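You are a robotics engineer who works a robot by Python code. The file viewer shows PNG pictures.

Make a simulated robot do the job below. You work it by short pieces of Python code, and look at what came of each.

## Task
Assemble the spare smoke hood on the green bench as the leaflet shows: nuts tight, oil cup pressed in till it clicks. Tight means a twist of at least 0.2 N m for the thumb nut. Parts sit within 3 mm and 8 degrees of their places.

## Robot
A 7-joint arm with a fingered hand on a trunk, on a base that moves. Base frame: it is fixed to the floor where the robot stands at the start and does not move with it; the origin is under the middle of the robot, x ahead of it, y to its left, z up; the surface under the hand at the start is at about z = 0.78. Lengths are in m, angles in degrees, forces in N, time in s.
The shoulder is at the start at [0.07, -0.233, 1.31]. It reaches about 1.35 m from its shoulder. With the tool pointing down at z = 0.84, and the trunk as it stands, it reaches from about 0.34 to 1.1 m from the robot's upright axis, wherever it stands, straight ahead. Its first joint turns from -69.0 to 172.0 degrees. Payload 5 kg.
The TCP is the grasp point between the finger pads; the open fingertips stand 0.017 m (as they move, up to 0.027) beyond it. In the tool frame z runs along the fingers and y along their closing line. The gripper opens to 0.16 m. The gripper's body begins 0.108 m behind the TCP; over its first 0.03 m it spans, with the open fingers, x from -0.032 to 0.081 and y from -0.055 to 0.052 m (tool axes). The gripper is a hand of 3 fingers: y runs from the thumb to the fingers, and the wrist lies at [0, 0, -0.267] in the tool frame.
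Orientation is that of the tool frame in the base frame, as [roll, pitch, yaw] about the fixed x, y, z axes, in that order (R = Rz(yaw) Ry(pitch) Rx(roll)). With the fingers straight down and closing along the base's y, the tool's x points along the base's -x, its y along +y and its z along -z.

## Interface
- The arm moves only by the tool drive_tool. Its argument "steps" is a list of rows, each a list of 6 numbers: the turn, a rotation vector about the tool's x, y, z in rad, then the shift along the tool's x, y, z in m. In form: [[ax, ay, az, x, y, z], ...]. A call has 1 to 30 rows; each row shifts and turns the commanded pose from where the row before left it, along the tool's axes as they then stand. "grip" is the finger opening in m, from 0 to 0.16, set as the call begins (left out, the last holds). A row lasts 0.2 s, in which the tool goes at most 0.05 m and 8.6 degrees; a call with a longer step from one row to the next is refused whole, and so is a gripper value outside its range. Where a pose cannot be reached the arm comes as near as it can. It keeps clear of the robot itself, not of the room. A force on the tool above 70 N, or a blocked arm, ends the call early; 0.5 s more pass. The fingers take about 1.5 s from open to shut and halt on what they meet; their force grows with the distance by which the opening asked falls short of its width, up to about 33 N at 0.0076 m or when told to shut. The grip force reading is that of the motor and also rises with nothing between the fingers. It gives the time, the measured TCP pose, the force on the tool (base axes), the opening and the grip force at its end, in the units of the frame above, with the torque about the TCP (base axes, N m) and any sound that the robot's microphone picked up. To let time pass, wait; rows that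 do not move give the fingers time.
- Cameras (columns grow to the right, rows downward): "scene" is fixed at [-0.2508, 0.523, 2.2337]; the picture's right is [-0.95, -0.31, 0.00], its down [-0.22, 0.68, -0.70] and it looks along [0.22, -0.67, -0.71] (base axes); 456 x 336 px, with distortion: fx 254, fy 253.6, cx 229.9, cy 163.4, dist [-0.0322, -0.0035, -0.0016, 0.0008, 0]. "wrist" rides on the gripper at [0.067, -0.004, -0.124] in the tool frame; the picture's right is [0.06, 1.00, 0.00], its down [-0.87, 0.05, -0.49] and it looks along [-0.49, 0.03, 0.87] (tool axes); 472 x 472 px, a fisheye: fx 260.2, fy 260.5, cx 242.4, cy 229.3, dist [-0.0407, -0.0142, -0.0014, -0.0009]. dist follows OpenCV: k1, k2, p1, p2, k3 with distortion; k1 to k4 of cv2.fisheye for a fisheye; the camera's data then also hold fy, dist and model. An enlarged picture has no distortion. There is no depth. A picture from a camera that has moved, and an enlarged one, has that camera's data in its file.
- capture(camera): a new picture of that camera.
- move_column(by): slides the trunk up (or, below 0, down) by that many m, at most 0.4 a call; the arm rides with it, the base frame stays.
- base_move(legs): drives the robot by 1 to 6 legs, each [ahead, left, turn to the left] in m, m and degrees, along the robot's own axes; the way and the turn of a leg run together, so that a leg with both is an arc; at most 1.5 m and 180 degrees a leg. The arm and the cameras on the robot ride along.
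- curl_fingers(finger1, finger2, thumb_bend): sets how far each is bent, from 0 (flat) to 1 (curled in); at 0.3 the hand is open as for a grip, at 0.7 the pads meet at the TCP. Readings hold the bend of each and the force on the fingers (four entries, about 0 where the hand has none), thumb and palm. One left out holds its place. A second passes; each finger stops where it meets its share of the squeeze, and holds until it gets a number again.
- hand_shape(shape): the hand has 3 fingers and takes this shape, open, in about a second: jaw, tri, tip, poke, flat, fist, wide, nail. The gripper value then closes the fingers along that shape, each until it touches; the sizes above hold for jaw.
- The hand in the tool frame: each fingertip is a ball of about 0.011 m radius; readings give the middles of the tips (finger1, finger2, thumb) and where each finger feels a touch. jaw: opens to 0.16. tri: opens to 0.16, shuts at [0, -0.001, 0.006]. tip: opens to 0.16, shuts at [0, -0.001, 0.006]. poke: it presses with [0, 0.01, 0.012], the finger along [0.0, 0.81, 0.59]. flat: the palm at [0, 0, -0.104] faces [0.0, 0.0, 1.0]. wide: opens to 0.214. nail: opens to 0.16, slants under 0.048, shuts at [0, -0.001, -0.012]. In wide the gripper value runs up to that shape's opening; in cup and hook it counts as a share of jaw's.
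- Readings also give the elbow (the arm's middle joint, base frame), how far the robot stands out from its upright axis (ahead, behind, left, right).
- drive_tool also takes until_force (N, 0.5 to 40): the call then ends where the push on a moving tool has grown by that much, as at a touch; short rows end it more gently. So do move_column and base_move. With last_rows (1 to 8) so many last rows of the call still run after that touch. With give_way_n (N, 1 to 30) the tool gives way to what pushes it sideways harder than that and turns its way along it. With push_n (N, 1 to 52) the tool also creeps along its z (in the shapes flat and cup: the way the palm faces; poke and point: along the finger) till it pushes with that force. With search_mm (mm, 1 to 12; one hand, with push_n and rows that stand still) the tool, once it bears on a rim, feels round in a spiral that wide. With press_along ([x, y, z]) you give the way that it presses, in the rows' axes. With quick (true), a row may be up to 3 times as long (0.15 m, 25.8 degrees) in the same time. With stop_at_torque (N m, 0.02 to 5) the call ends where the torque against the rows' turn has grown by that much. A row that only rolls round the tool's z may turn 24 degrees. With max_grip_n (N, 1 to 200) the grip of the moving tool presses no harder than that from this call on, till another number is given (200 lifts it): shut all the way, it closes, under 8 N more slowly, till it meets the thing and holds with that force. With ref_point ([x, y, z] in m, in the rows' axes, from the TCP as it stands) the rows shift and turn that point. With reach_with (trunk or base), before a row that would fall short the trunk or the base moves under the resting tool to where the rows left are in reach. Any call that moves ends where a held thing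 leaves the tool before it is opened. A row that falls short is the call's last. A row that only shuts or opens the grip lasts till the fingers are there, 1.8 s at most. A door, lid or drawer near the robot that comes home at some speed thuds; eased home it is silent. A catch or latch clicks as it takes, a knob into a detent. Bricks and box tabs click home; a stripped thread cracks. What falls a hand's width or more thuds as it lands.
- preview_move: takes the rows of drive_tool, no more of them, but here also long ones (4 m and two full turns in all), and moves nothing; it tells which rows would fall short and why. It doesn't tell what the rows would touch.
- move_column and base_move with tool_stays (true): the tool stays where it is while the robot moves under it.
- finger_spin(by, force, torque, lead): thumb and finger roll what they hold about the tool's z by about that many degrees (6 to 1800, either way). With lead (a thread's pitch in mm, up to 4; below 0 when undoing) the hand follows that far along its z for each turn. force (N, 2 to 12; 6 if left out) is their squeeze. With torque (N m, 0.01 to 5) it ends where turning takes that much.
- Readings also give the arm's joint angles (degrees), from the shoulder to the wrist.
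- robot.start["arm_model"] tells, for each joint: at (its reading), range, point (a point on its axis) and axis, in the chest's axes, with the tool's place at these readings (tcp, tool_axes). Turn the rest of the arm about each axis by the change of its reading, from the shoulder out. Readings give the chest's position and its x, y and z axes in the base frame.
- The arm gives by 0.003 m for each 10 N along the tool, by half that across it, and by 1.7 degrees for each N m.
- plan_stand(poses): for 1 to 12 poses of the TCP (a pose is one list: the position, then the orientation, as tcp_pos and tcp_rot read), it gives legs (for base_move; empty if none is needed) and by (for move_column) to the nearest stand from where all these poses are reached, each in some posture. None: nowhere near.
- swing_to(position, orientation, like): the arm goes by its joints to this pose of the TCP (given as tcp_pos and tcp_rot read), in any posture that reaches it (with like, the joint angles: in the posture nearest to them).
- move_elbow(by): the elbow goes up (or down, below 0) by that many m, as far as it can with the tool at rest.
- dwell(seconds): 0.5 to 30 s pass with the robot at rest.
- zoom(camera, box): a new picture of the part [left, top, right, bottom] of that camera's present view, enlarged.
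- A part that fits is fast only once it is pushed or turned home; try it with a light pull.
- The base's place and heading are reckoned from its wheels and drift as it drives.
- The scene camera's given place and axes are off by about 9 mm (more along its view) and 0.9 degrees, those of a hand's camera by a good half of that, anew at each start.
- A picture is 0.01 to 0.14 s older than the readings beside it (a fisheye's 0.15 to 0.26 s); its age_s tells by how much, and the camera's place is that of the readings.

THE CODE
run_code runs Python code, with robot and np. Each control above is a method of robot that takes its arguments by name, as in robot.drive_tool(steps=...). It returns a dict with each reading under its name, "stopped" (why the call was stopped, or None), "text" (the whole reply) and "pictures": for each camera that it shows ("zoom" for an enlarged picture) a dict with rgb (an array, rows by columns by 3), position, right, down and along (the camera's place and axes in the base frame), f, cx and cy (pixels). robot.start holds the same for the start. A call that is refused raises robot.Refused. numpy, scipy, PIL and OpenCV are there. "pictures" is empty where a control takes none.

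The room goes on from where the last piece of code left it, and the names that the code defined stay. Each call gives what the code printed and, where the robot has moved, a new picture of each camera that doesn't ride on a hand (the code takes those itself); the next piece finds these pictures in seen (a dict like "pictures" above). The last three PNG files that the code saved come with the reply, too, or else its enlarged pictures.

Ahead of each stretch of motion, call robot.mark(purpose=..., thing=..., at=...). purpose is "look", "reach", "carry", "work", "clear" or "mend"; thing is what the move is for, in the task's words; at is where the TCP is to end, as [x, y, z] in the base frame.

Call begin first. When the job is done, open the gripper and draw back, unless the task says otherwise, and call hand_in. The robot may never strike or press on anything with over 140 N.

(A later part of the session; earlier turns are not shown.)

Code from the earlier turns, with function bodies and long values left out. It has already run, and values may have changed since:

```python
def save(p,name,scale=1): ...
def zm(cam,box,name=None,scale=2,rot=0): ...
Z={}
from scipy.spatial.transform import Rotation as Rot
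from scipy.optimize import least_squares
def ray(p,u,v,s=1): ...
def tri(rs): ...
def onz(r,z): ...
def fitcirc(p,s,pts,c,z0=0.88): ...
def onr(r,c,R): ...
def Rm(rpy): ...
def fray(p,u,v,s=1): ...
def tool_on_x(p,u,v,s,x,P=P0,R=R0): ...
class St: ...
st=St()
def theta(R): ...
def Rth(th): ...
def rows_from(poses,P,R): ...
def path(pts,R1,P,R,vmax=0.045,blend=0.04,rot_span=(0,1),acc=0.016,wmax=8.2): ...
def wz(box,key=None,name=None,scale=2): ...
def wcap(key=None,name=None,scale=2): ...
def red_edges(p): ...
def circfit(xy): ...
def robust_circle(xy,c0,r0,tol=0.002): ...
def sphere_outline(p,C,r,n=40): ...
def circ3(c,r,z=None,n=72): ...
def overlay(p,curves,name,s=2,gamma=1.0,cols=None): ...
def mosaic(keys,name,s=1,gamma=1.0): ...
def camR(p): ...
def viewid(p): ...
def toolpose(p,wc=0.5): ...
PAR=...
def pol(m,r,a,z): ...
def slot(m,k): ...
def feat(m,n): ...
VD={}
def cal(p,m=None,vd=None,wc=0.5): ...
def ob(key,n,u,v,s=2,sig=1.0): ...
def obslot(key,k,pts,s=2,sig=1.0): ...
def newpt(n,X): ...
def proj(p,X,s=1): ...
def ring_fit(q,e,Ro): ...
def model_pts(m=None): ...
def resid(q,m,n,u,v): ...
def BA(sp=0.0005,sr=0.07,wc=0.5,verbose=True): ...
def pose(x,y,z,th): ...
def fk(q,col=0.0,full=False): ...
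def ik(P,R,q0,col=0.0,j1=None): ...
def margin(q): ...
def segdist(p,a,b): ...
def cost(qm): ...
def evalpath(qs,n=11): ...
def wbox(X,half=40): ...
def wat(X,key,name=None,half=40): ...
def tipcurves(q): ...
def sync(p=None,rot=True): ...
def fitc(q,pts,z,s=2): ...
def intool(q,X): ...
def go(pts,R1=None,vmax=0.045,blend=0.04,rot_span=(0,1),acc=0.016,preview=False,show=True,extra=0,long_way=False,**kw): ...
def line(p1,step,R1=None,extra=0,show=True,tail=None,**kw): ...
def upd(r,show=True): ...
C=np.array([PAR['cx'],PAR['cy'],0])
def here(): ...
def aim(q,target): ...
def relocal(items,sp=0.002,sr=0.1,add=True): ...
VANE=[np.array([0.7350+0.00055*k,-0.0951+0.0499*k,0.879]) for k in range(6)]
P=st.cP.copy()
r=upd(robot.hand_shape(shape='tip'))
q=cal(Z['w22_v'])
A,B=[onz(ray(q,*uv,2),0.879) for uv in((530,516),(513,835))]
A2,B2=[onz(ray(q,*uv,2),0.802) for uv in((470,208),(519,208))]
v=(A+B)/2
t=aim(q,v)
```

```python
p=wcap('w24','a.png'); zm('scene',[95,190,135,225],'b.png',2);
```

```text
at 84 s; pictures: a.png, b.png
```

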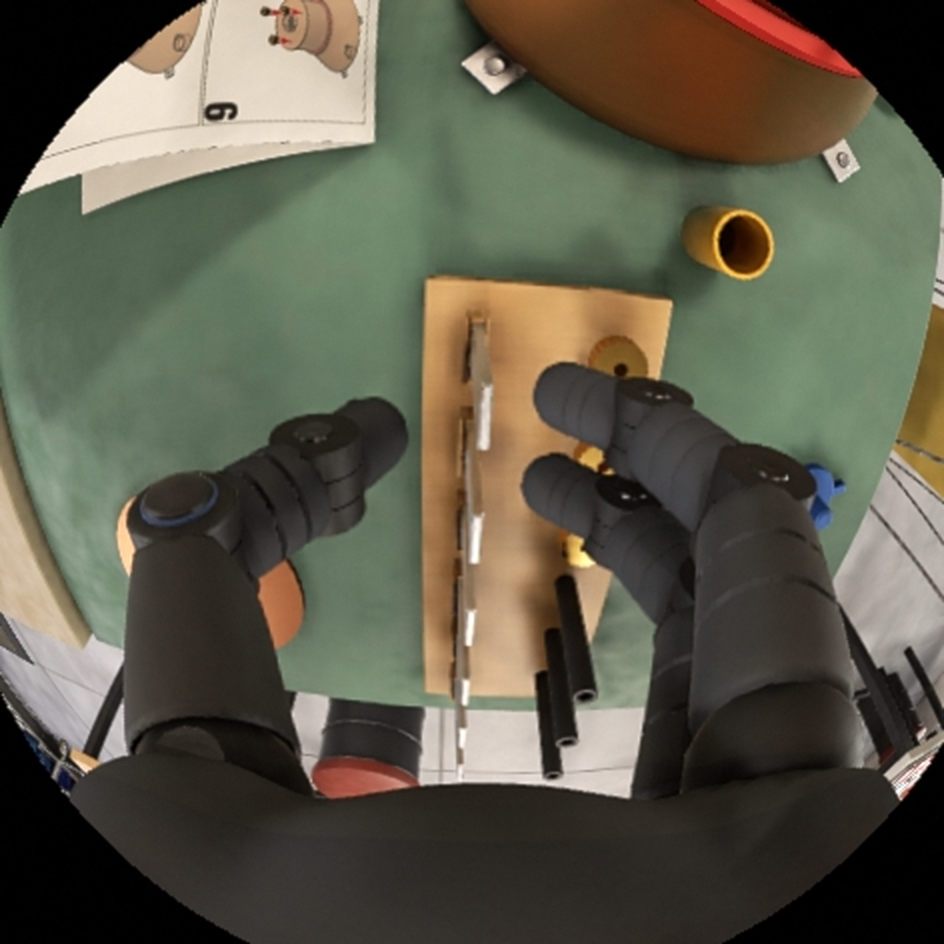

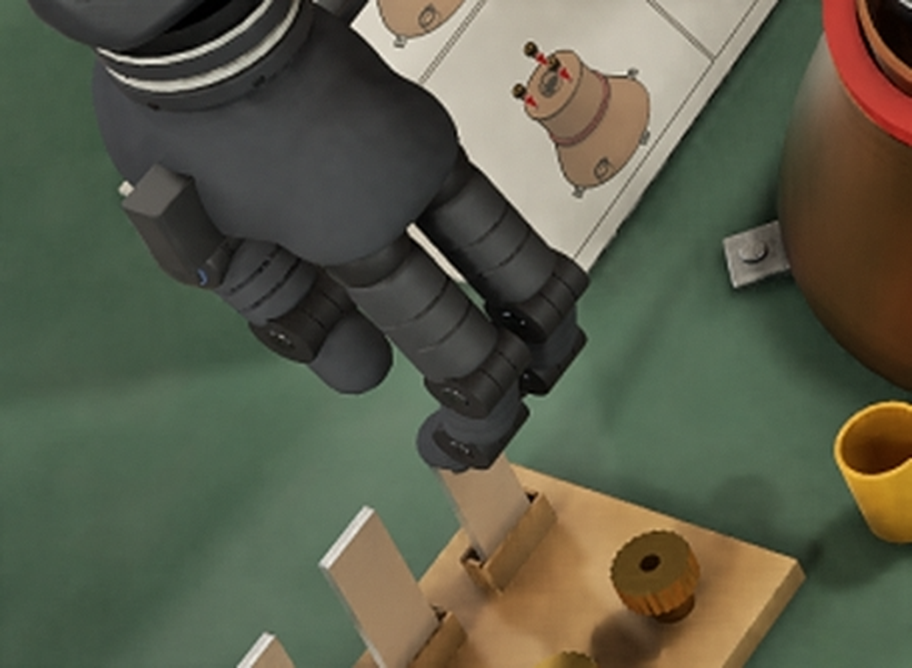

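```python
robot.mark(purpose='reach',thing='vane 1',at=[v[0],v[1],0.879])
t=st.cP+[-0.0012,0.0003,0]; t[2]=0.8815
go([t],grip=0.02,extra=3); print(st.r['fingertips'],st.r['bend'])
p=wz([60,130,420,330],'w25'); q=cal(p); overlay(q,tipcurves(q),'a.png',gamma=0.6); zm('scene',[95,190,135,225],'b.png',2);
```

```text
t=85.0 p=[0.7358, -0.0977, 0.8782] rot=[179.9, -0.2] th=179.8 F=[0.8, 1.2, -0.1] T=[-0.04, 0.01, 0.02] w=0.0187 gf=0.1 j=[98, 22, -127, 100, -56, 2, -14]
   > mean force: [-0.14, 0.11, -0.22]
   err mm [ 0.06 -2.41 -3.3 ] deg [-0.2  0.1  0.4]
[[0.0145, 0.0197, 0.0065], [-0.0147, 0.0198, 0.0063], [0.0002, -0.0218, 0.0053]] [0.65, 0.65, 0.65]
at 85 s; pictures: scene, a.png, b.png
```

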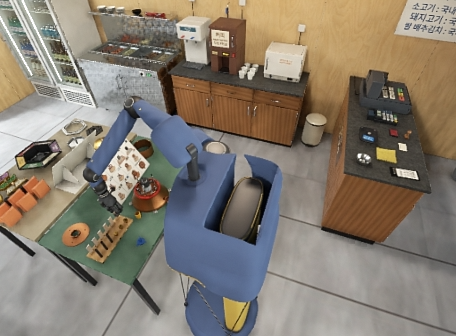

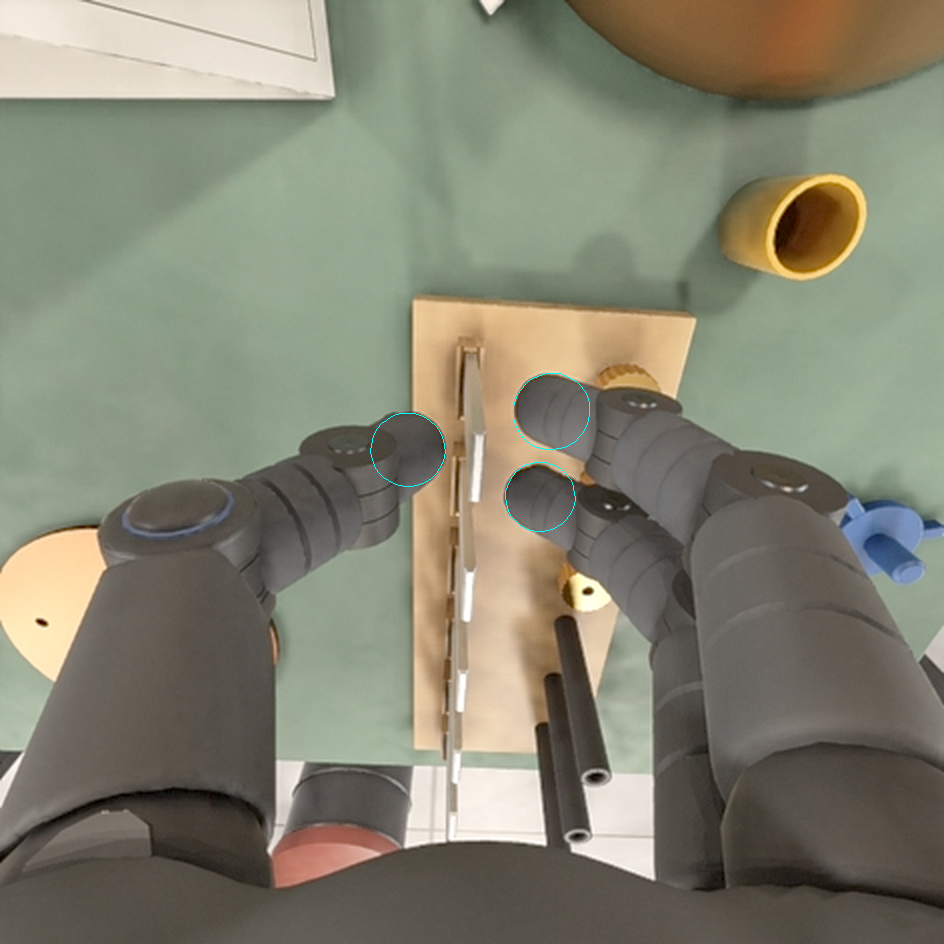

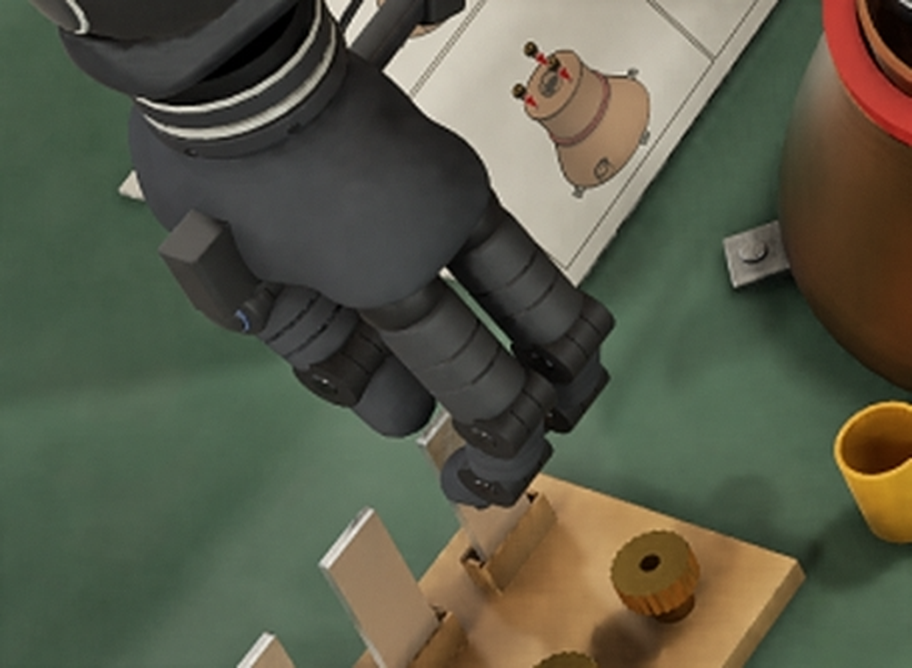

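```python
def tool_x(q,u,v,x,s=2):
    o,d=ray(q,u,v,s); o=intool(q,o); d=q['tR'].T@d; return o+d*(x-o[0])/d[0]
for n,uv,x in [('th dist',(348,444),0.0135),('th dist edge',(300,447),0.0135),('th mid',(178,507),0.017),('f dist',(640,402),0.0285),('f dist edge',(683,407),0.0285),('f mid',(780,478),0.030),('f2 dist',(615,505),-0.0015)]: print(n,tool_x(q,*uv,x))
p=wz([203,180,283,260],'w25_v','a.png'); q=cal(p); print(q['tP'])
```

```text
th dist [ 0.0135 -0.0334 -0.0186]
th dist edge [ 0.0135 -0.0442 -0.0214]
th mid [ 0.017  -0.0556 -0.0534]
f dist [ 0.0285  0.0358 -0.0184]
f dist edge [ 0.0285  0.0454 -0.0201]
f mid [ 0.03    0.0495 -0.0549]
f2 dist [-0.0015  0.0359 -0.0169]
[ 0.7344 -0.0975  0.8786]
at 85 s; pictures: a.png
```

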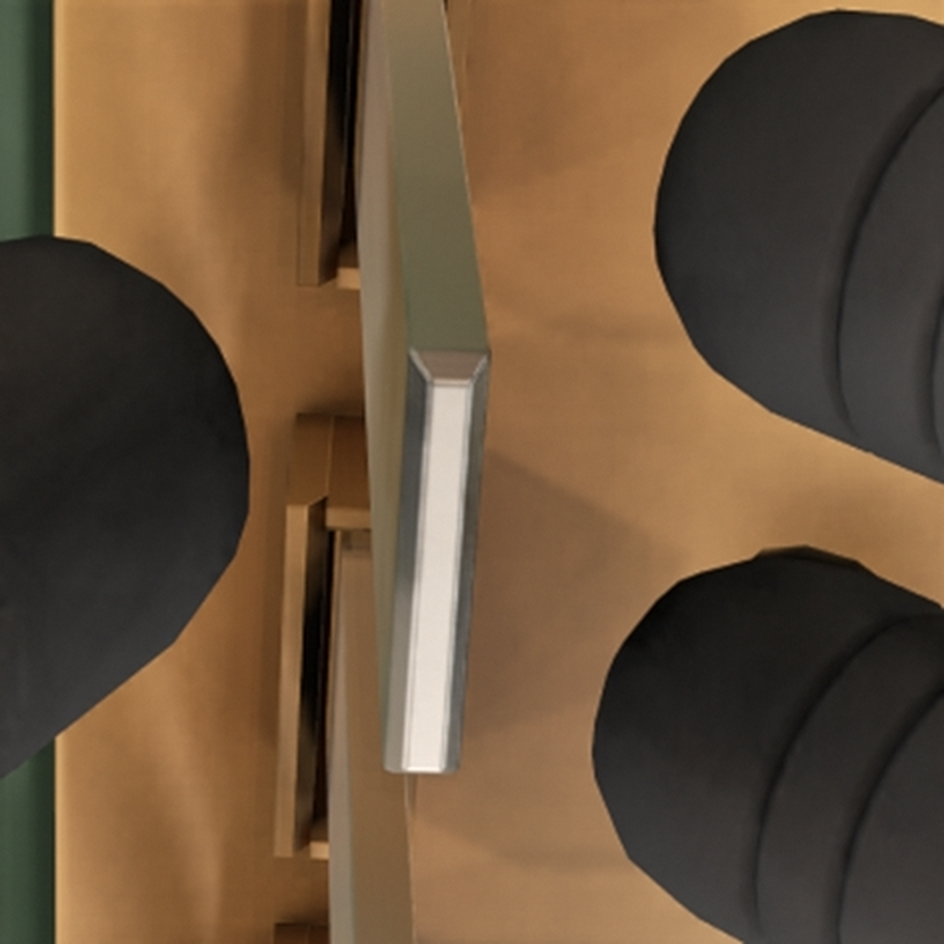

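```python
A,B=[onz(ray(q,*uv,2),0.879) for uv in((451,384),(425,769))]; print('vane',(A+B)/2,np.linalg.norm(A-B),intool(q,(A+B)/2))
def hand_spheres(w):
    "w: ball centre offset from the middle plane"
    S=[]
    for x,sg in((0.015,1),(-0.015,1),(0,-1)):
        a=np.array([x,sg*w,0.006]); b=np.array([x,sg*(0.035+(w-0.0205)*0.75),-0.018]); c=np.array([x,sg*(0.052+(w-0.0205)*0.5),-0.054]); d=np.array([x,sg*0.03,-0.107])
        for p0,p1,r0,r1 in((a,b,0.011,0.0125),(b,c,0.0135,0.014),(c,d,0.015,0.015)):
            for t_ in np.linspace(0,1,9): S.append(np.r_[p0+(p1-p0)*t_,r0+(r1-r0)*t_])
    return np.array(S)
def d_cyl(X,c,r,ztop):
    dr=np.linalg.norm(X[:,:2]-c[:2],axis=1)-r; dz=X[:,2]-ztop
    return np.hypot(np.maximum(dr,0),np.maximum(dz,0))+np.minimum(np.maximum(dr,dz),0)
def d_vane(X,k,ztop=0.9635):
    c,b=slot(PAR,k); t=np.radians(b); d=X-c
    e=np.c_[np.abs(d[:,0]*np.cos(t)+d[:,1]*np.sin(t))-0.012,np.abs(-d[:,0]*np.sin(t)+d[:,1]*np.cos(t))-0.002,X[:,2]-ztop]
    return np.linalg.norm(np.maximum(e,0),axis=1)+np.minimum(e.max(1),0)
def clear(P,th,w,vanes=(),rodr=0.003,skiprod=None,tubes=()):
    S=hand_spheres(w); X=P+S[:,:3]@Rth(th).T; out={'filter':(d_cyl(X,C,0.029,0.9605)-S[:,3]).min()}
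    for k in range(3):
        if k!=skiprod: out[f'rod{k}']=(d_cyl(X,feat(PAR,('rod',k)),rodr,PAR['zr'])-S[:,3]).min()
    for k in vanes: out[f'v{k}']=(d_vane(X,k)-S[:,3]).min()
    return {k:round(v*1000,1) for k,v in out.items() if v<0.012}
C=np.array([PAR['cx'],PAR['cy'],0])
for k in (0,1):
    c,b=slot(PAR,k)
    for nm,th in(('fingers out',b+90),('thumb out',b-90)):
        for w_ in (0.0115,0.016):
            print(k,nm,round(th%360),w_,clear(np.r_[c[:2],0.9635],th,w_,[j for j in range(6) if j!=k]))
```

```text
vane [ 0.7352 -0.0952  0.879 ] 0.021806874131120802 [-0.0023 -0.0008 -0.0004]
0 fingers out 74 0.0115 {'filter': np.float64(2.3), 'rod0': np.float64(8.1), 'v1': np.float64(-0.6)}
0 fingers out 74 0.016 {'filter': np.float64(0.1), 'rod0': np.float64(8.1), 'v1': np.float64(-0.2)}
0 thumb out 254 0.0115 {'filter': np.float64(-5.9), 'rod0': np.float64(-6.8)}
0 thumb out 254 0.016 {'filter': np.float64(-8.6), 'rod0': np.float64(-6.8)}
1 fingers out 114 0.0115 {'filter': np.float64(2.3), 'rod1': np.float64(7.3), 'v0': np.float64(1.7)}
1 fingers out 114 0.016 {'filter': np.float64(0.1), 'rod1': np.float64(7.7), 'v0': np.float64(0.2)}
1 thumb out 294 0.0115 {'filter': np.float64(-5.9), 'v0': np.float64(-6.6)}
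1 thumb out 294 0.016 {'filter': np.float64(-8.6), 'v0': np.float64(-9.3)}
at 85 s; pictures: none, as the robot has not moved
```

```python
line([st.cP+[0.0005,0.0028,0.002]],0.005)
r=upd(robot.drive_tool(steps=[[0]*6],grip=0.0,max_grip_n=8)); print(r['fingertips'],r['finger forces'])
p=wz([195,135,295,260],'w26_v','a.png'); q=cal(p); print(q['tP'])
```

```text
t=85.4 p=[0.7362, -0.0934, 0.8799] rot=[179.9, -0.2] th=179.8 F=[0.2, -0.3, 0.1] T=[-0.03, -0.01, -0.01] w=0.0187 gf=0.0 j=[98, 22, -126, 100, -56, 2, -14]
   err mm [-0.04 -0.91 -3.6 ] deg [-0.2  0.1  0.4]
t=86.7 p=[0.7366, -0.0938, 0.8796] rot=[179.9, -0.2] th=179.8 F=[-0.1, 0.2, 0.2] T=[-0.01, 0.02, -0.04] w=0.0004 gf=8.4 j=[98, 22, -126, 100, -56, 2, -14]
   > mean force: [0.01, 0.11, 0.01]
   > touch: [[0.0136, 0.0027, 0.0061], [-0.0105, 0.0033, 0.0059], [0.0001, -0.0012, 0.0051]]
[[0.0149, 0.0105, 0.0056], [-0.0151, 0.0098, 0.0064], [-0.0004, -0.0114, 0.0052]] [2.9, 2.6, 0.0, 0.0, 5.7, 0.0]
[ 0.7361 -0.0935  0.8799]
at 87 s; pictures: scene, a.png
```

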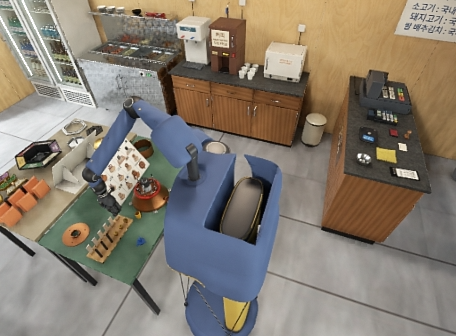

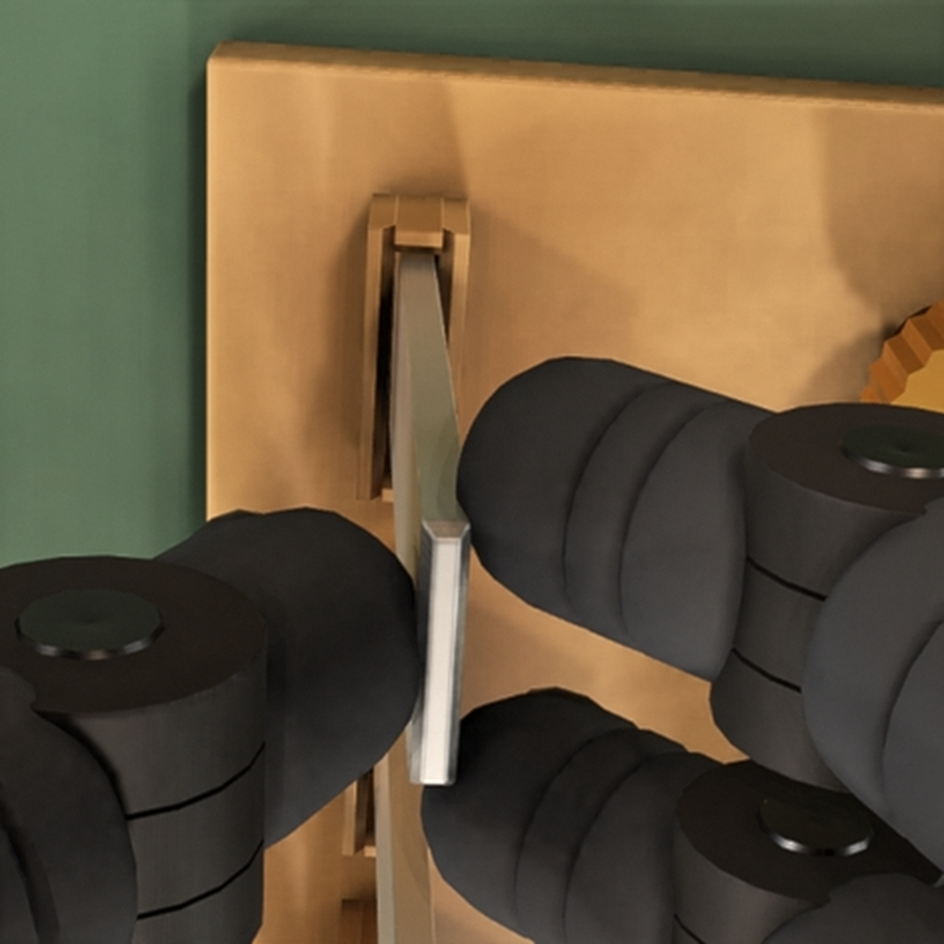

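```python
def slot_pose(k):
    c,b=slot(PAR,k); return c,(b+90)%360
c,th=slot_pose(0); off=np.array([0.0015,0.0005,0]); t=c-Rth(th)@off; t[2]=0; P=st.cP.copy()
robot.mark(purpose='carry',thing='vane 1',at=[t[0],t[1],0.965])
go([[P[0],P[1],0.97],[0.715,-0.18,1.025],t+[0,0,1.025],t+[0,0,0.990]],th-0.3,blend=[0.04,0.04,0.02],rot_span=(0.16,0.88),extra=2,acc=0.012)
p=wz([190,110,300,250],'w27'); q=cal(p); print(q['tP'],t)
overlay(q,model_pts(),'a.png',gamma=0.7); wcap('w27f','b.png');
```

```text
t=91.6 p=[0.6828, -0.299, 0.9882] rot=[-179.7, 0.2] th=73.6 F=[-0.4, 0.3, 0.4] T=[-0.04, 0.0, -0.01] w=0.0 gf=7.7 j=[102, 48, -118, 113, -70, 0, 80]
   > mean force: [0.08, -0.13, -0.15]
   > touch: [[0.0132, 0.0022, 0.0058], [-0.0106, 0.004, 0.0062], [0.0006, -0.0011, 0.0052]]
   err mm [ 0.97 -1.54 -1.8 ] deg [-0.34 -0.11  0.05]
[ 0.6832 -0.2984  0.9877] [ 0.6818 -0.2975  0.    ]
at 92 s; pictures: scene, a.png, b.png
```

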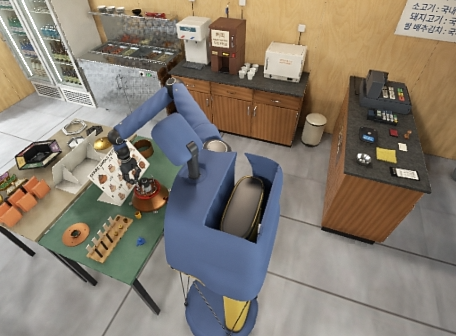

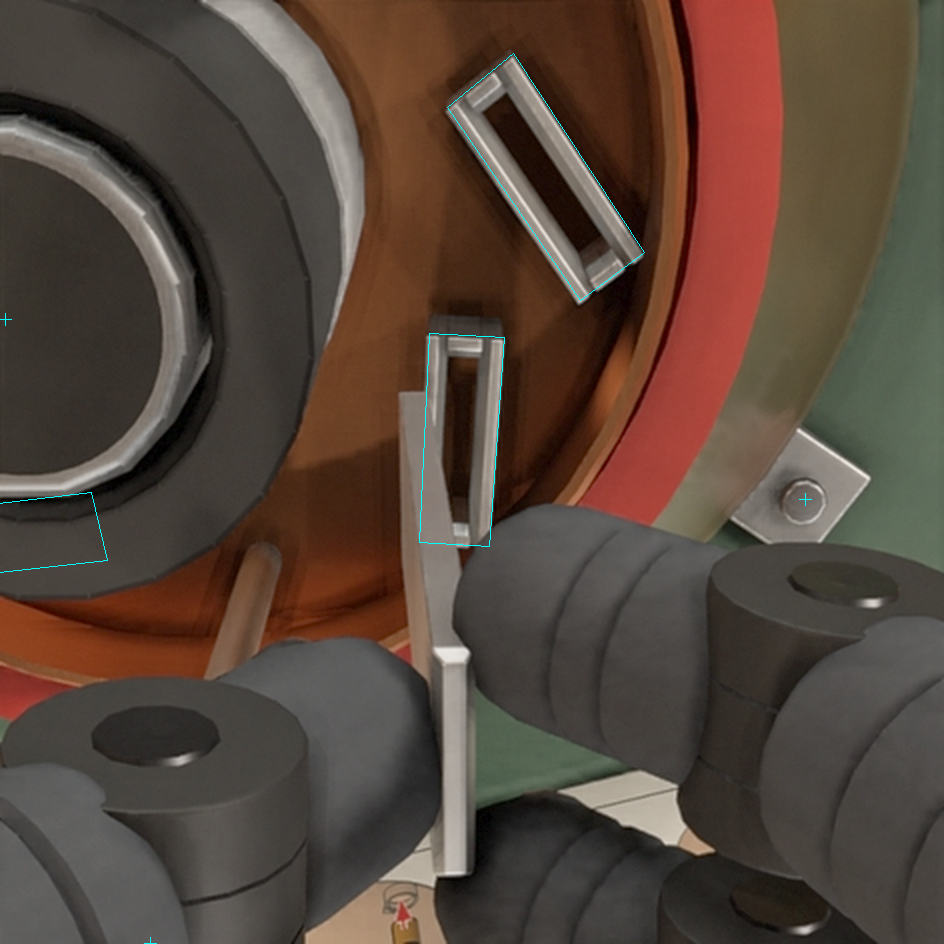

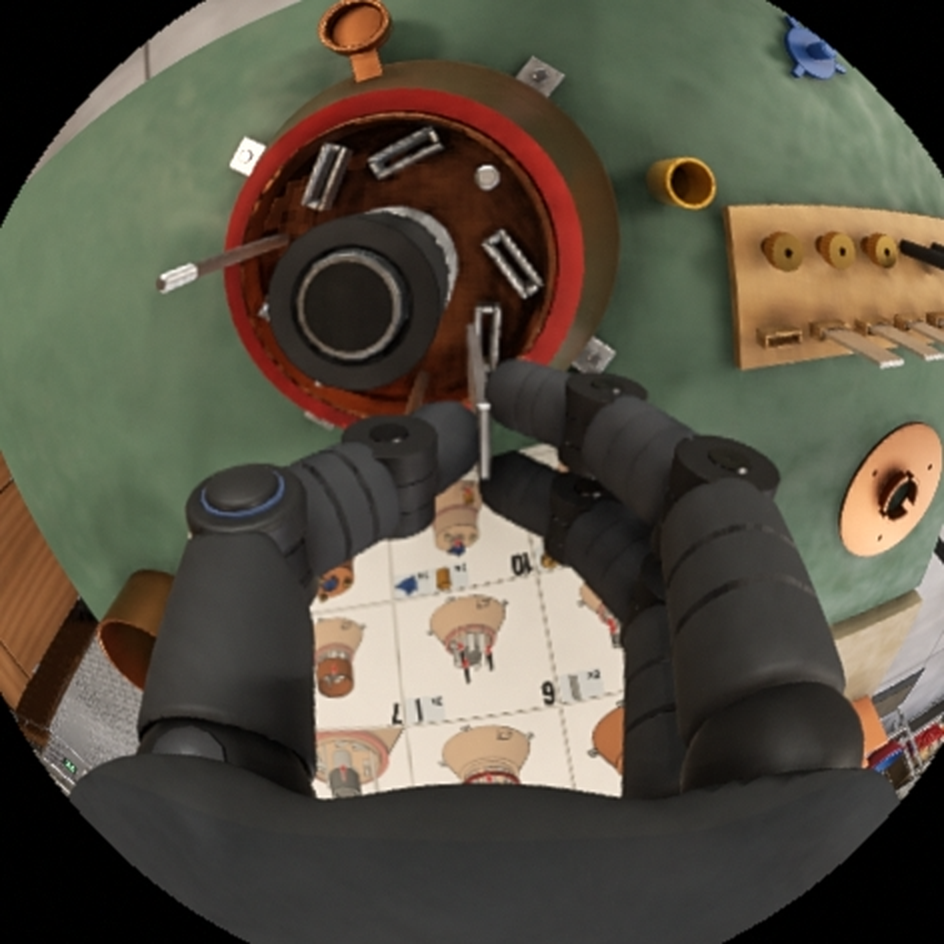

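```python
VL=0.089
VP=dict(A=(0.0109,0,0),B=(-0.0109,0,0),tl=(0.012,-0.002,0.002),tr=(0.012,0.002,0.002),bl=(0.012,-0.002,VL-0.002),br=(0.012,0.002,VL-0.002),fl=(-0.012,-0.002,VL-0.002),fr=(-0.012,0.002,VL-0.002))
def fit_vane(q,pts,ztop):
    def f(x):
        Rv=Rot.from_rotvec(x[3:]).as_matrix()
        r=[(proj(q,q['tP']+q['tR']@(x[:3]+Rv@VP[k]),2)[0]-uv)/2 for k,uv in pts.items()]
        return np.concatenate(r+[[(x[2]-ztop)/0.0007]])
    s=least_squares(f,[0,0,ztop,0,0,0],x_scale=[1e-3]*3+[0.01]*3); Rv=Rot.from_rotvec(s.x[3:]).as_matrix()
    print('vane top in tool',np.round(s.x[:3]*1000,1),'rot',np.round(np.degrees(s.x[3:]),1),'bottom',np.round((s.x[:3]+Rv@[0,0,VL])*1000,1),'rms',round(s.fun.std(),2))
    return s.x[:3],Rv
def vane_curves(q,tv,Rv):
    f=lambda L:np.array([q['tP']+q['tR']@(tv+Rv@np.array(x)) for x in L])
    return [f([VP['A'],VP['B']]),f([VP['tl'],VP['tr'],VP['br'],VP['bl'],VP['tl']]),f([VP['bl'],VP['fl'],VP['fr'],VP['br']])]
def clear(P,R,w,vanes=(),rodr=0.003,skiprod=None):
    if np.isscalar(R): R=Rth(R)
    S=hand_spheres(w); X=P+S[:,:3]@R.T; out={'filter':(d_cyl(X,C,0.029,0.9605)-S[:,3]).min()}
    for k in range(3):
        if k!=skiprod: out[f'rod{k}']=(d_cyl(X,feat(PAR,('rod',k)),rodr,PAR['zr'])-S[:,3]).min()
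    for k in vanes: out[f'v{k}']=(d_vane(X,k)-S[:,3]).min()
    return {k:round(float(v)*1000,1) for k,v in out.items() if v<0.008}
def vane_target(k,tv,Rv,zb):
    c,th=slot_pose(k); R=Rth(th)@Rv.T; return np.r_[c[:2],zb+VL]-R@tv,R
tv,Rv=fit_vane(q,dict(A=(452,659),B=(455,872),tl=(434,649),tr=(469,649),bl=(399,393),br=(423,392)),0.0009)
Pt,Rt=vane_target(0,tv,Rv,0.8745); print(Pt,clear(Pt,Rt,0.0115),clear(Pt,Rt,0.016))
Pt,Rt=vane_target(0,tv,Rv,0.893)
Rc=Rt@q['tR'].T@st.cR
go([aim(q,Pt)],Rc,extra=2,acc=0.006)
p=wz([190,110,300,250],'w28'); q=cal(p); print('bottom-slot',(q['tP']+q['tR']@(tv+Rv@[0,0,VL])-slot_pose(0)[0])@Rth(slot_pose(0)[1])*1000)
overlay(q,model_pts()+vane_curves(q,tv,Rv),'a.png',gamma=0.7)
```

```text
vane top in tool [1.2 0.3 1.5] rot [ 3.5  0.2 -4. ] bottom [ 1.3 -5.2 90.3] rms 1.63
[ 0.6815 -0.2974  0.965 ] {'filter': 2.1} {'filter': -0.4}
t=92.5 p=[0.683, -0.2965, 0.984] rot=[176.3, -0.3] th=69.9 F=[-0.1, 0.0, 0.1] T=[0.0, 0.05, -0.02] w=0.0 gf=8.3 j=[101, 51, -117, 114, -67, 0, 82]
   > mean force: [0.16, 0.22, -0.57]
   > touch: [[0.0139, 0.0022, 0.0062], [-0.0099, 0.0037, 0.0063], [-0.0003, -0.001, 0.005]]
   err mm [ 2.91 -0.03 -1.79] deg [-0.11  0.21  0.12]
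bottom-slot [-0.5412  1.781  -4.7886]
at 93 s; pictures: scene, a.png
```

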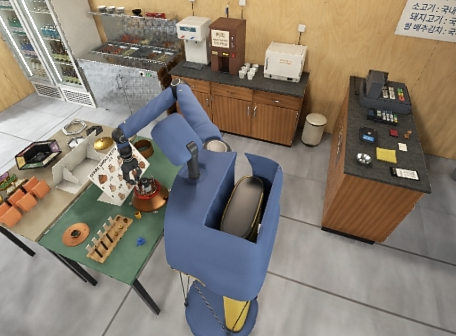

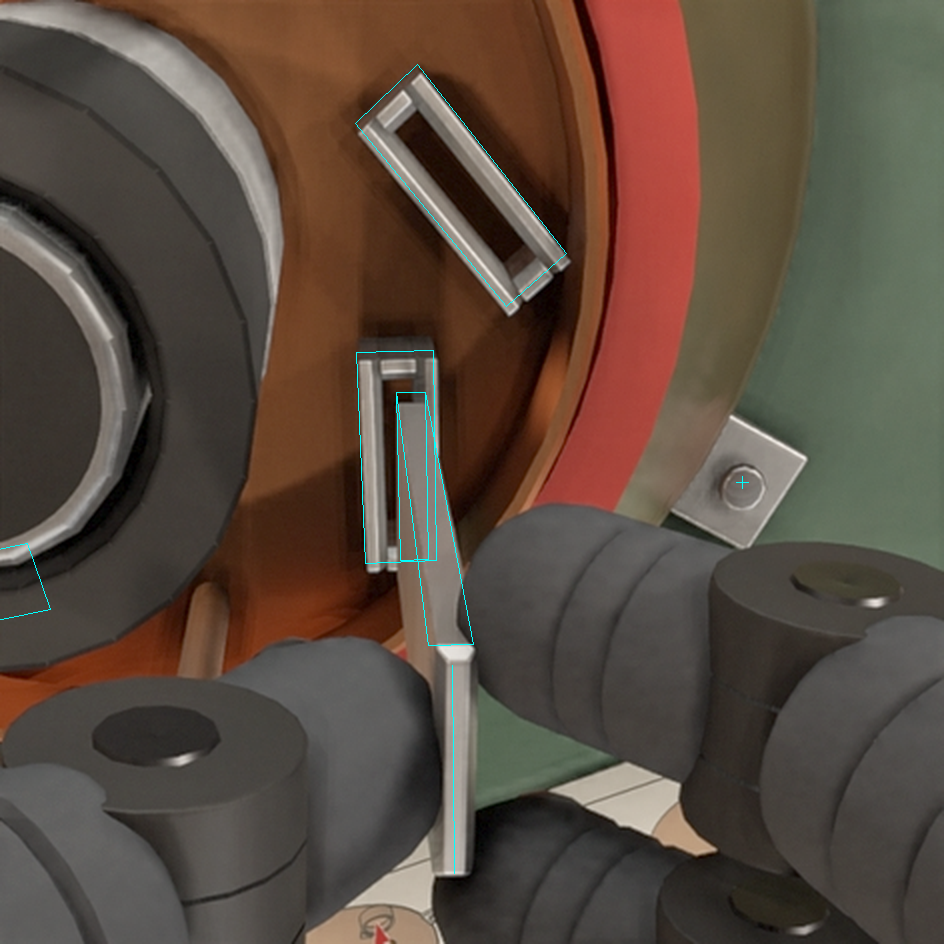

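```python
p=wz([200,145,280,245],'w28_s'); q=cal(p); overlay(q,[],'a.png',gamma=0.7)
```

```text
at 93 s; pictures: a.png
```

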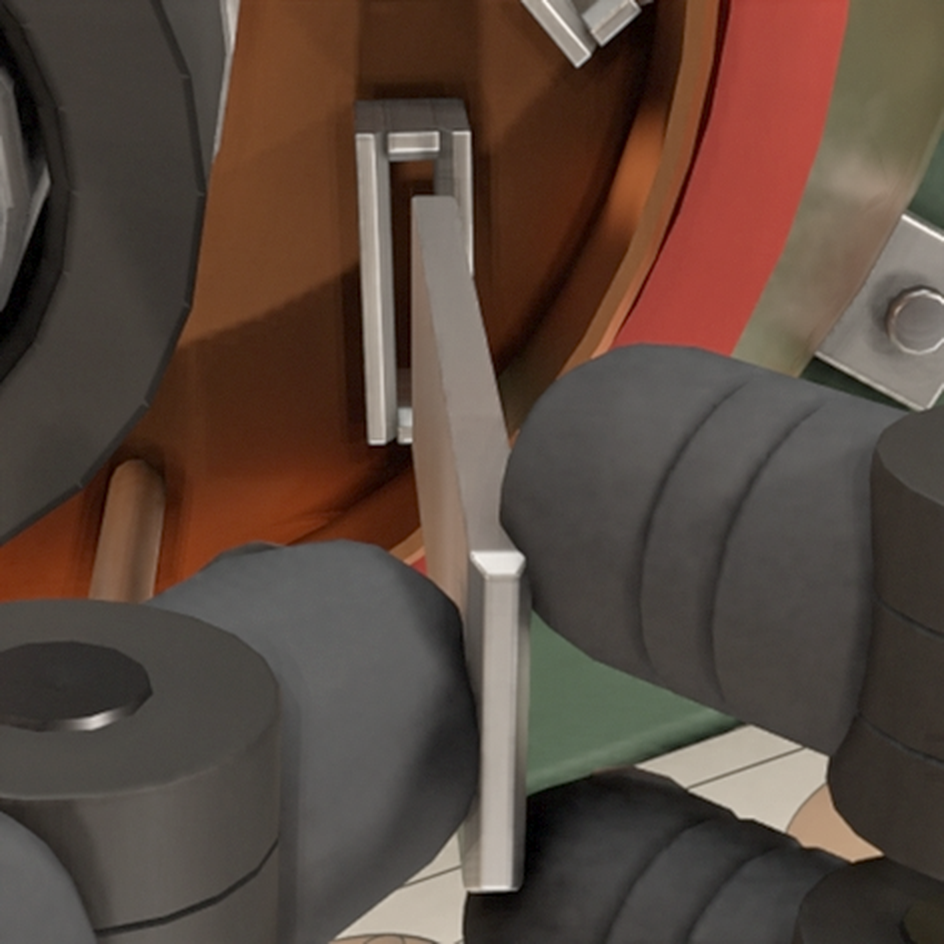

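```python
for k_ in ('tl','tr','bl','br','fl','fr'): VP[k_]=(VP[k_][0],np.sign(VP[k_][1])*0.00175,VP[k_][2])
q=relocal([('w28_s','S0',[(356,135),(471,131),(369,443)]),('w28','S1',[(359,132),(420,74),(570,262),(513,317)]),('w28',('bolt','C'),743,488)])
q=cal(Z['w28_s'])
tv,Rv=fit_vane(q,dict(A=(502,574),B=(492,887),tl=(469,552),tr=(526,553),bl=(413,197),br=(455,197)),0.0009)
def vane_off(q,tv,Rv,k):
    c,th=slot_pose(k); d=q['tP']+q['tR']@(tv+Rv@[0,0,VL])-c
    print('bottom-slot (slot axes) mm',np.round(d@Rth(th)*1000,2),'rot deg',np.round(np.degrees(Rot.from_matrix(Rth(th).T@q['tR']@Rv).as_rotvec()),2)); return d
d=vane_off(q,tv,Rv,0)
t=st.cP-[d[0],d[1],0]; z0=st.cP[2]-d[2]   # commanded z at which the bottom meets the slot's top
print(t,z0)
r=line([t+[0,0,-0.0005],[t[0],t[1],z0+0.002],[t[0],t[1],z0-0.017]],[0.005,0.002,0.002],until_force=2)
p=wz([190,110,300,250],'w29'); q=cal(p); vane_off(q,tv,Rv,0); overlay(q,model_pts()+vane_curves(q,tv,Rv),'a.png',gamma=0.7)
```

```text
view shift mm [-1.23 -0.13 -0.36] deg [ 0.01 -0.01 -0.  ] rms px 0.53
vane top in tool [1.3 0.4 1.4] rot [ 3.7 -1.  -2.1] bottom [-0.4 -5.3 90.2] rms 1.09
bottom-slot (slot axes) mm [-1.03  1.12 -4.59] rot deg [-0.04 -0.82  1.99]
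[ 0.6788 -0.2973  0.9858] 0.9811944790087087
t=95.9 p=[0.6792, -0.296, 0.9632] rot=[176.2, -0.3] th=69.9 F=[-0.6, -0.8, 0.4] T=[0.01, -0.02, -0.03] w=0.0 gf=8.2 j=[99, 51, -117, 114, -66, -2, 81]
   > touch: [[0.0136, 0.003, 0.0062], [-0.01, 0.004, 0.0061], [0.0009, -0.0011, 0.0049]]
   > stopped in row 13: touch
   err mm [ 0.41  1.26 -0.99] deg [-0.01  0.17  0.12]
bottom-slot (slot axes) mm [ 1.3   1.51 15.93] rot deg [-0.11 -0.83  1.97]
at 96 s; pictures: scene, a.png
```

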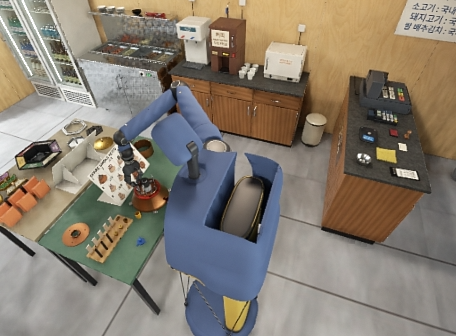

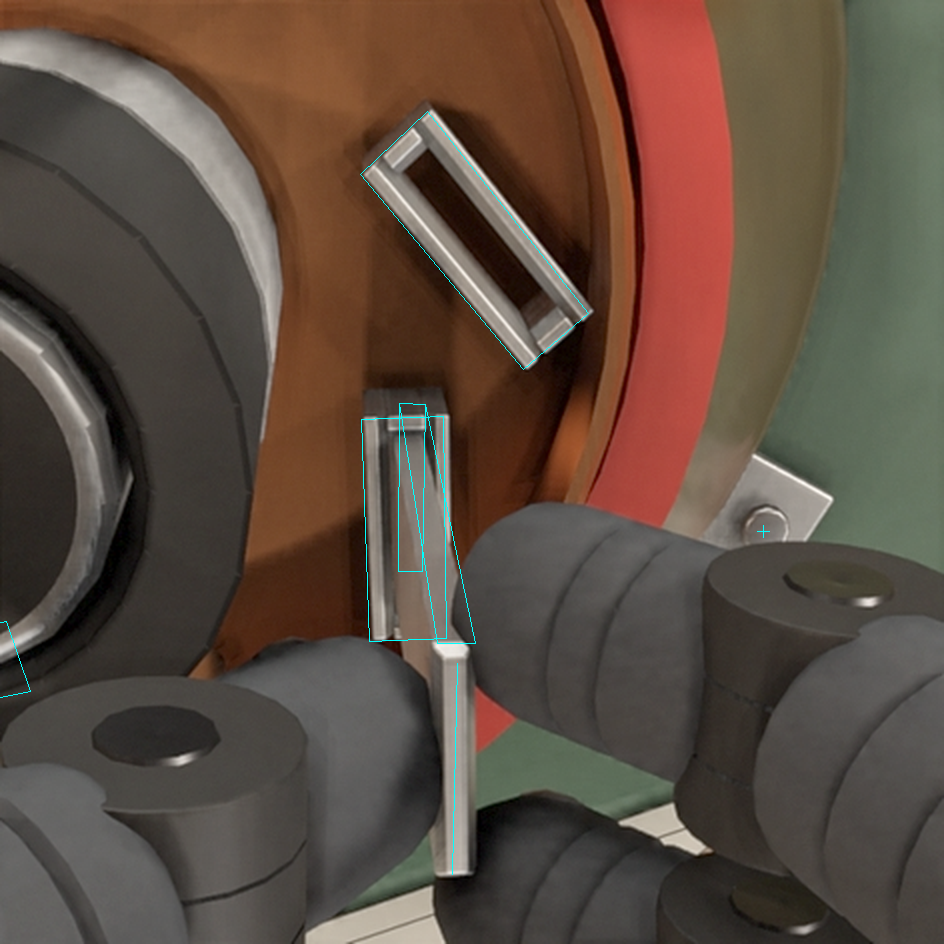

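```python
def release_and_fetch(i,zhi=1.02,via=None,long_way=False,span=(0.12,0.85),th=179.4,off=(0.0005,0.001,0.002)):
    v=VANE[i]; P=st.cP.copy()
    robot.mark(purpose='clear',thing=f'vane {i}',at=[P[0],P[1],zhi])
    upd(robot.drive_tool(steps=[[0]*6],grip=0.009))
    robot.mark(purpose='reach',thing=f'vane {i+1}',at=[v[0],v[1],0.881])
    t=v*[1,1,0]+off
    go([[P[0],P[1],zhi]]+(via or [])+[t+[0,0,0.96],t+[0,0,0.8805]],th,blend=[0.022]+[0.06]*len(via or [])+[0.045],rot_span=span,grip=0.018,extra=2,long_way=long_way)
    p=wz([203,175,283,255],f'rack{i}'); q=cal(p); print('tP',q['tP'])
    overlay(q,[np.array([v+[0,-0.0109,0],v+[0,0.0109,0]])],'a.png',gamma=0.7); return q
q=release_and_fetch(1)
zm('scene',[125,165,175,205],'b.png',2);
```

```text
t=97.1 p=[0.6795, -0.2957, 0.9632] rot=[176.2, -0.3] th=69.9 F=[0.9, 1.4, 0.8] T=[-0.06, 0.02, 0.04] w=0.0084 gf=0.1 j=[99, 51, -117, 114, -66, -2, 81]
   > mean force: [0.66, 0.41, 0.13]
   > touch: [-, -, [0.0072, -0.0285, 0.0004]]
t=102.0 p=[0.7373, -0.0434, 0.8801] rot=[180.0, -0.1] th=179.5 F=[0.7, 0.4, -0.4] T=[-0.03, 0.0, 0.01] w=0.0178 gf=0.1 j=[96, 18, -124, 98, -58, 1, -12]
   > mean force: [-0.13, 0.15, -0.47]
   err mm [ 1.25  0.8  -2.4 ] deg [-0.1  0.   0.1]
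tP [ 0.7372 -0.0432  0.8802]
at 102 s; pictures: scene, a.png, b.png
```

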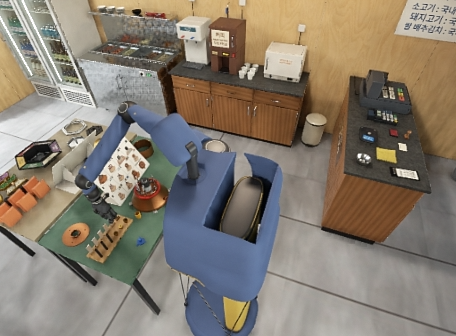

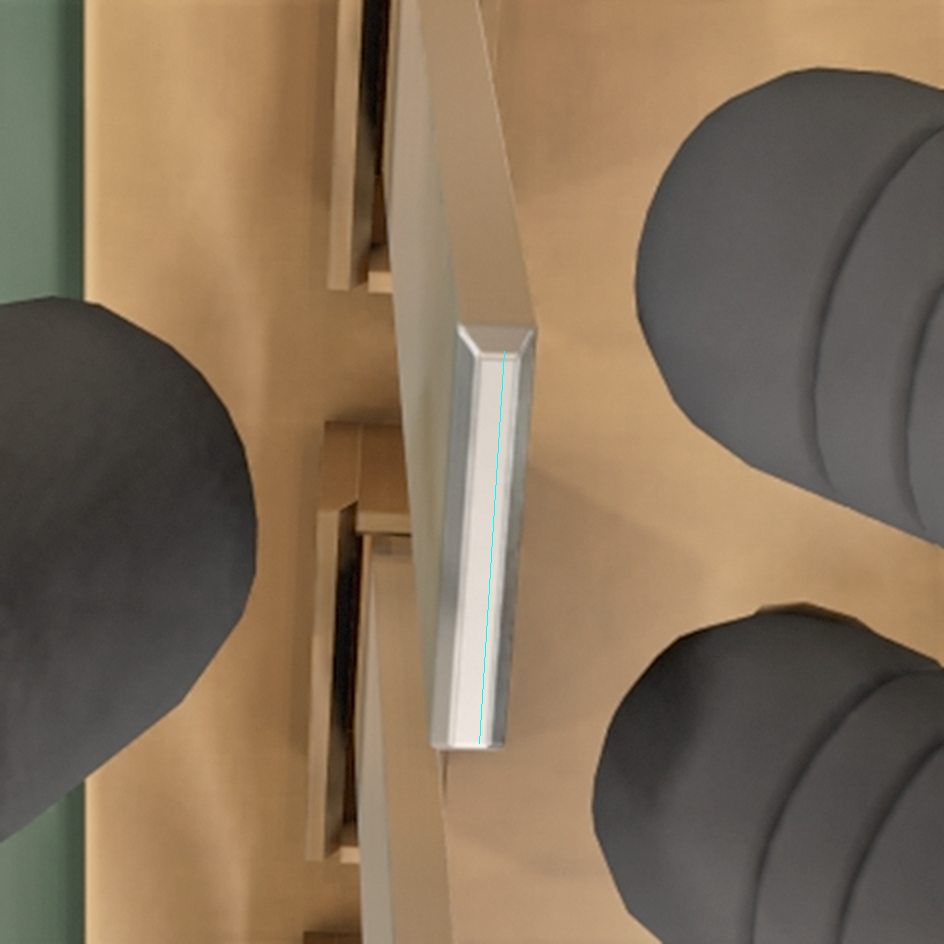

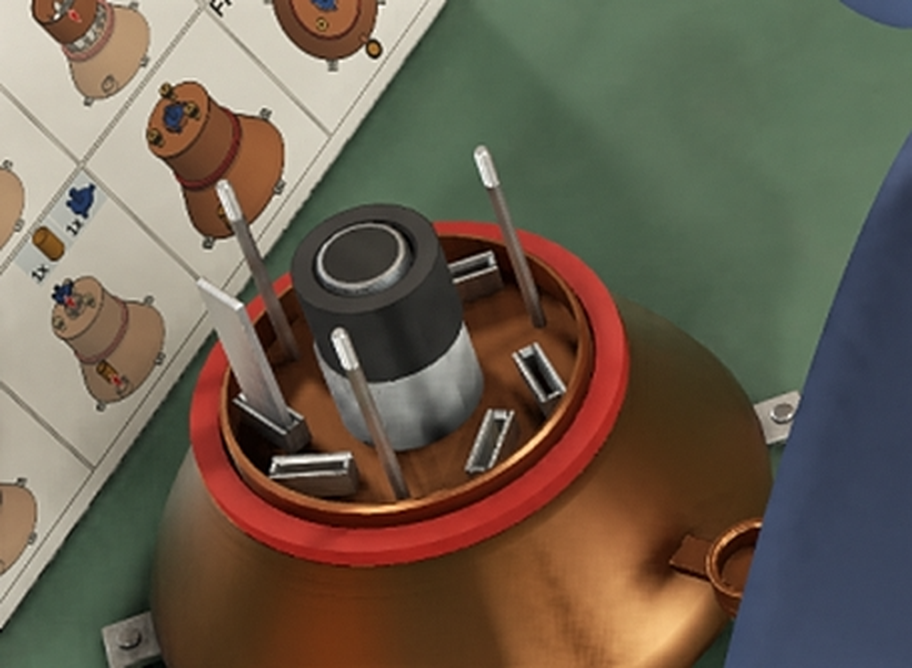

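```python
def grip_vane(shift=None):
    if shift is not None: line([st.cP+shift],0.005,show=False)
    r=upd(robot.drive_tool(steps=[[0]*6],grip=0.0,max_grip_n=8)); return r
def carry_vane(i,k,via,zhi=1.025,span=(0.16,0.88),long_way=False,tilt=3.5,yaw=0.0):
    c,th=slot_pose(k); Rv0=Rot.from_rotvec(np.radians([tilt,0,yaw])).as_matrix(); tv0=np.array([0.0003,0.0004,0.0014])
    Pt,Rt=vane_target(k,tv0,Rv0,0.8885+0.008); t=Pt*[1,1,0]; P=st.cP.copy()
    robot.mark(purpose='carry',thing=f'vane {i+1}',at=[t[0],t[1],0.965])
    go([[P[0],P[1],0.975]]+via+[t+[0,0,zhi],Pt+[0,0,0.0015]],Rt,blend=[0.045]+[0.06]*len(via)+[0.02],rot_span=span,extra=2,acc=0.012,long_way=long_way)
    p=wz([195,130,290,250],f'slot{k}'); q=cal(p); print('tP',q['tP'],'aim',Pt)
    overlay(q,model_pts(),'a.png',gamma=0.7); return q
grip_vane([-0.0006,-0.0016,0])
q=carry_vane(1,1,[[0.70,-0.17,1.025]])
```

```text
t=104.0 p=[0.7359, -0.0448, 0.8809] rot=[179.9, -0.1] th=179.5 F=[0.2, -0.4, -0.3] T=[0.0, 0.01, -0.01] w=0.0008 gf=8.6 j=[96, 19, -124, 98, -58, 1, -12]
   > mean force: [0.09, -0.13, 0.2]
   > touch: [[0.0139, 0.001, 0.006], [-0.012, 0.0016, 0.0058], [0.0001, -0.0027, 0.0052]]
t=107.8 p=[0.6505, -0.2781, 0.9873] rot=[176.5, -0.1] th=113.8 F=[0.6, -0.4, -0.3] T=[0.0, 0.01, -0.01] w=0.0004 gf=6.0 j=[104, 49, -120, 117, -66, 2, 42]
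   > mean force: [-0.06, 0.08, -0.23]
   > touch: [[0.0125, 0.0005, 0.0056], [-0.012, 0.0039, 0.0053], [0.0004, -0.0015, 0.0042]]
   err mm [ 1.65 -0.57 -1.07] deg [-0.04  0.09 -0.04]
tP [ 0.6501 -0.2771  0.9862] aim [ 0.6489 -0.2775  0.9869]
at 108 s; pictures: scene, a.png
```

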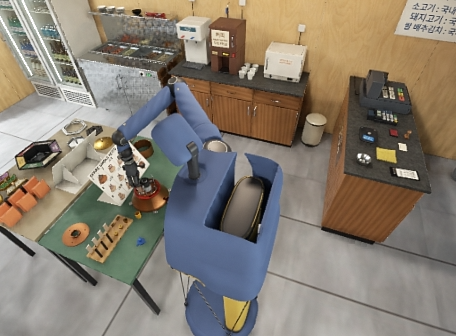

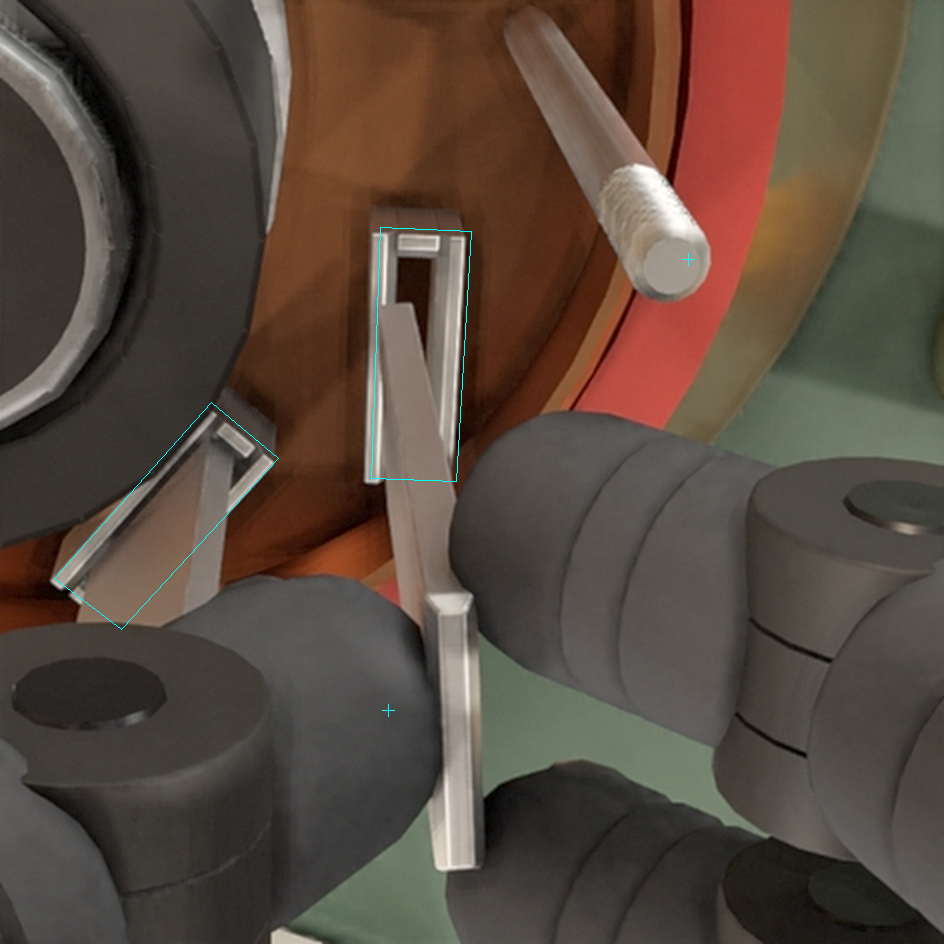

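```python
def align_vane(k,items,pts,zgap=0.004,ztop=0.0014,vanes=()):
    global tv,Rv
    q=relocal(items); tv,Rv=fit_vane(q,pts,ztop); vane_off(q,tv,Rv,k)
    Pt,Rt=vane_target(k,tv,Rv,0.8745); print('clearance seated',clear(Pt,Rt,0.0115,vanes))
    Pt,Rt=vane_target(k,tv,Rv,0.8885+zgap); return q,Pt,Rt
q,Pt,Rt=align_vane(1,[('slot1','S1',[(372,234),(466,236),(365,483)]),('slot1','S0',[(212,409),(274,461),(52,583)]),('slot1',('rod',1),669,265)],dict(A=(449,613),B=(459,865),tl=(424,594),tr=(473,594),bl=(378,304),br=(413,304)),vanes=[0])
```

```text
view shift mm [-1.1   0.38  1.26] deg [-0.1   0.01 -0.24] rms px 0.89
vane top in tool [ 0.3 -0.9  1.9] rot [ 4.4 -1.1 -4.9] bottom [-1.7 -7.6 90.6] rms 0.9
bottom-slot (slot axes) mm [-2.19 -1.9  -8.01] rot deg [ 0.93 -1.1  -4.57]
clearance seated {'filter': 2.2, 'v0': 3.0}
at 108 s; pictures: none, as the robot has not moved
```

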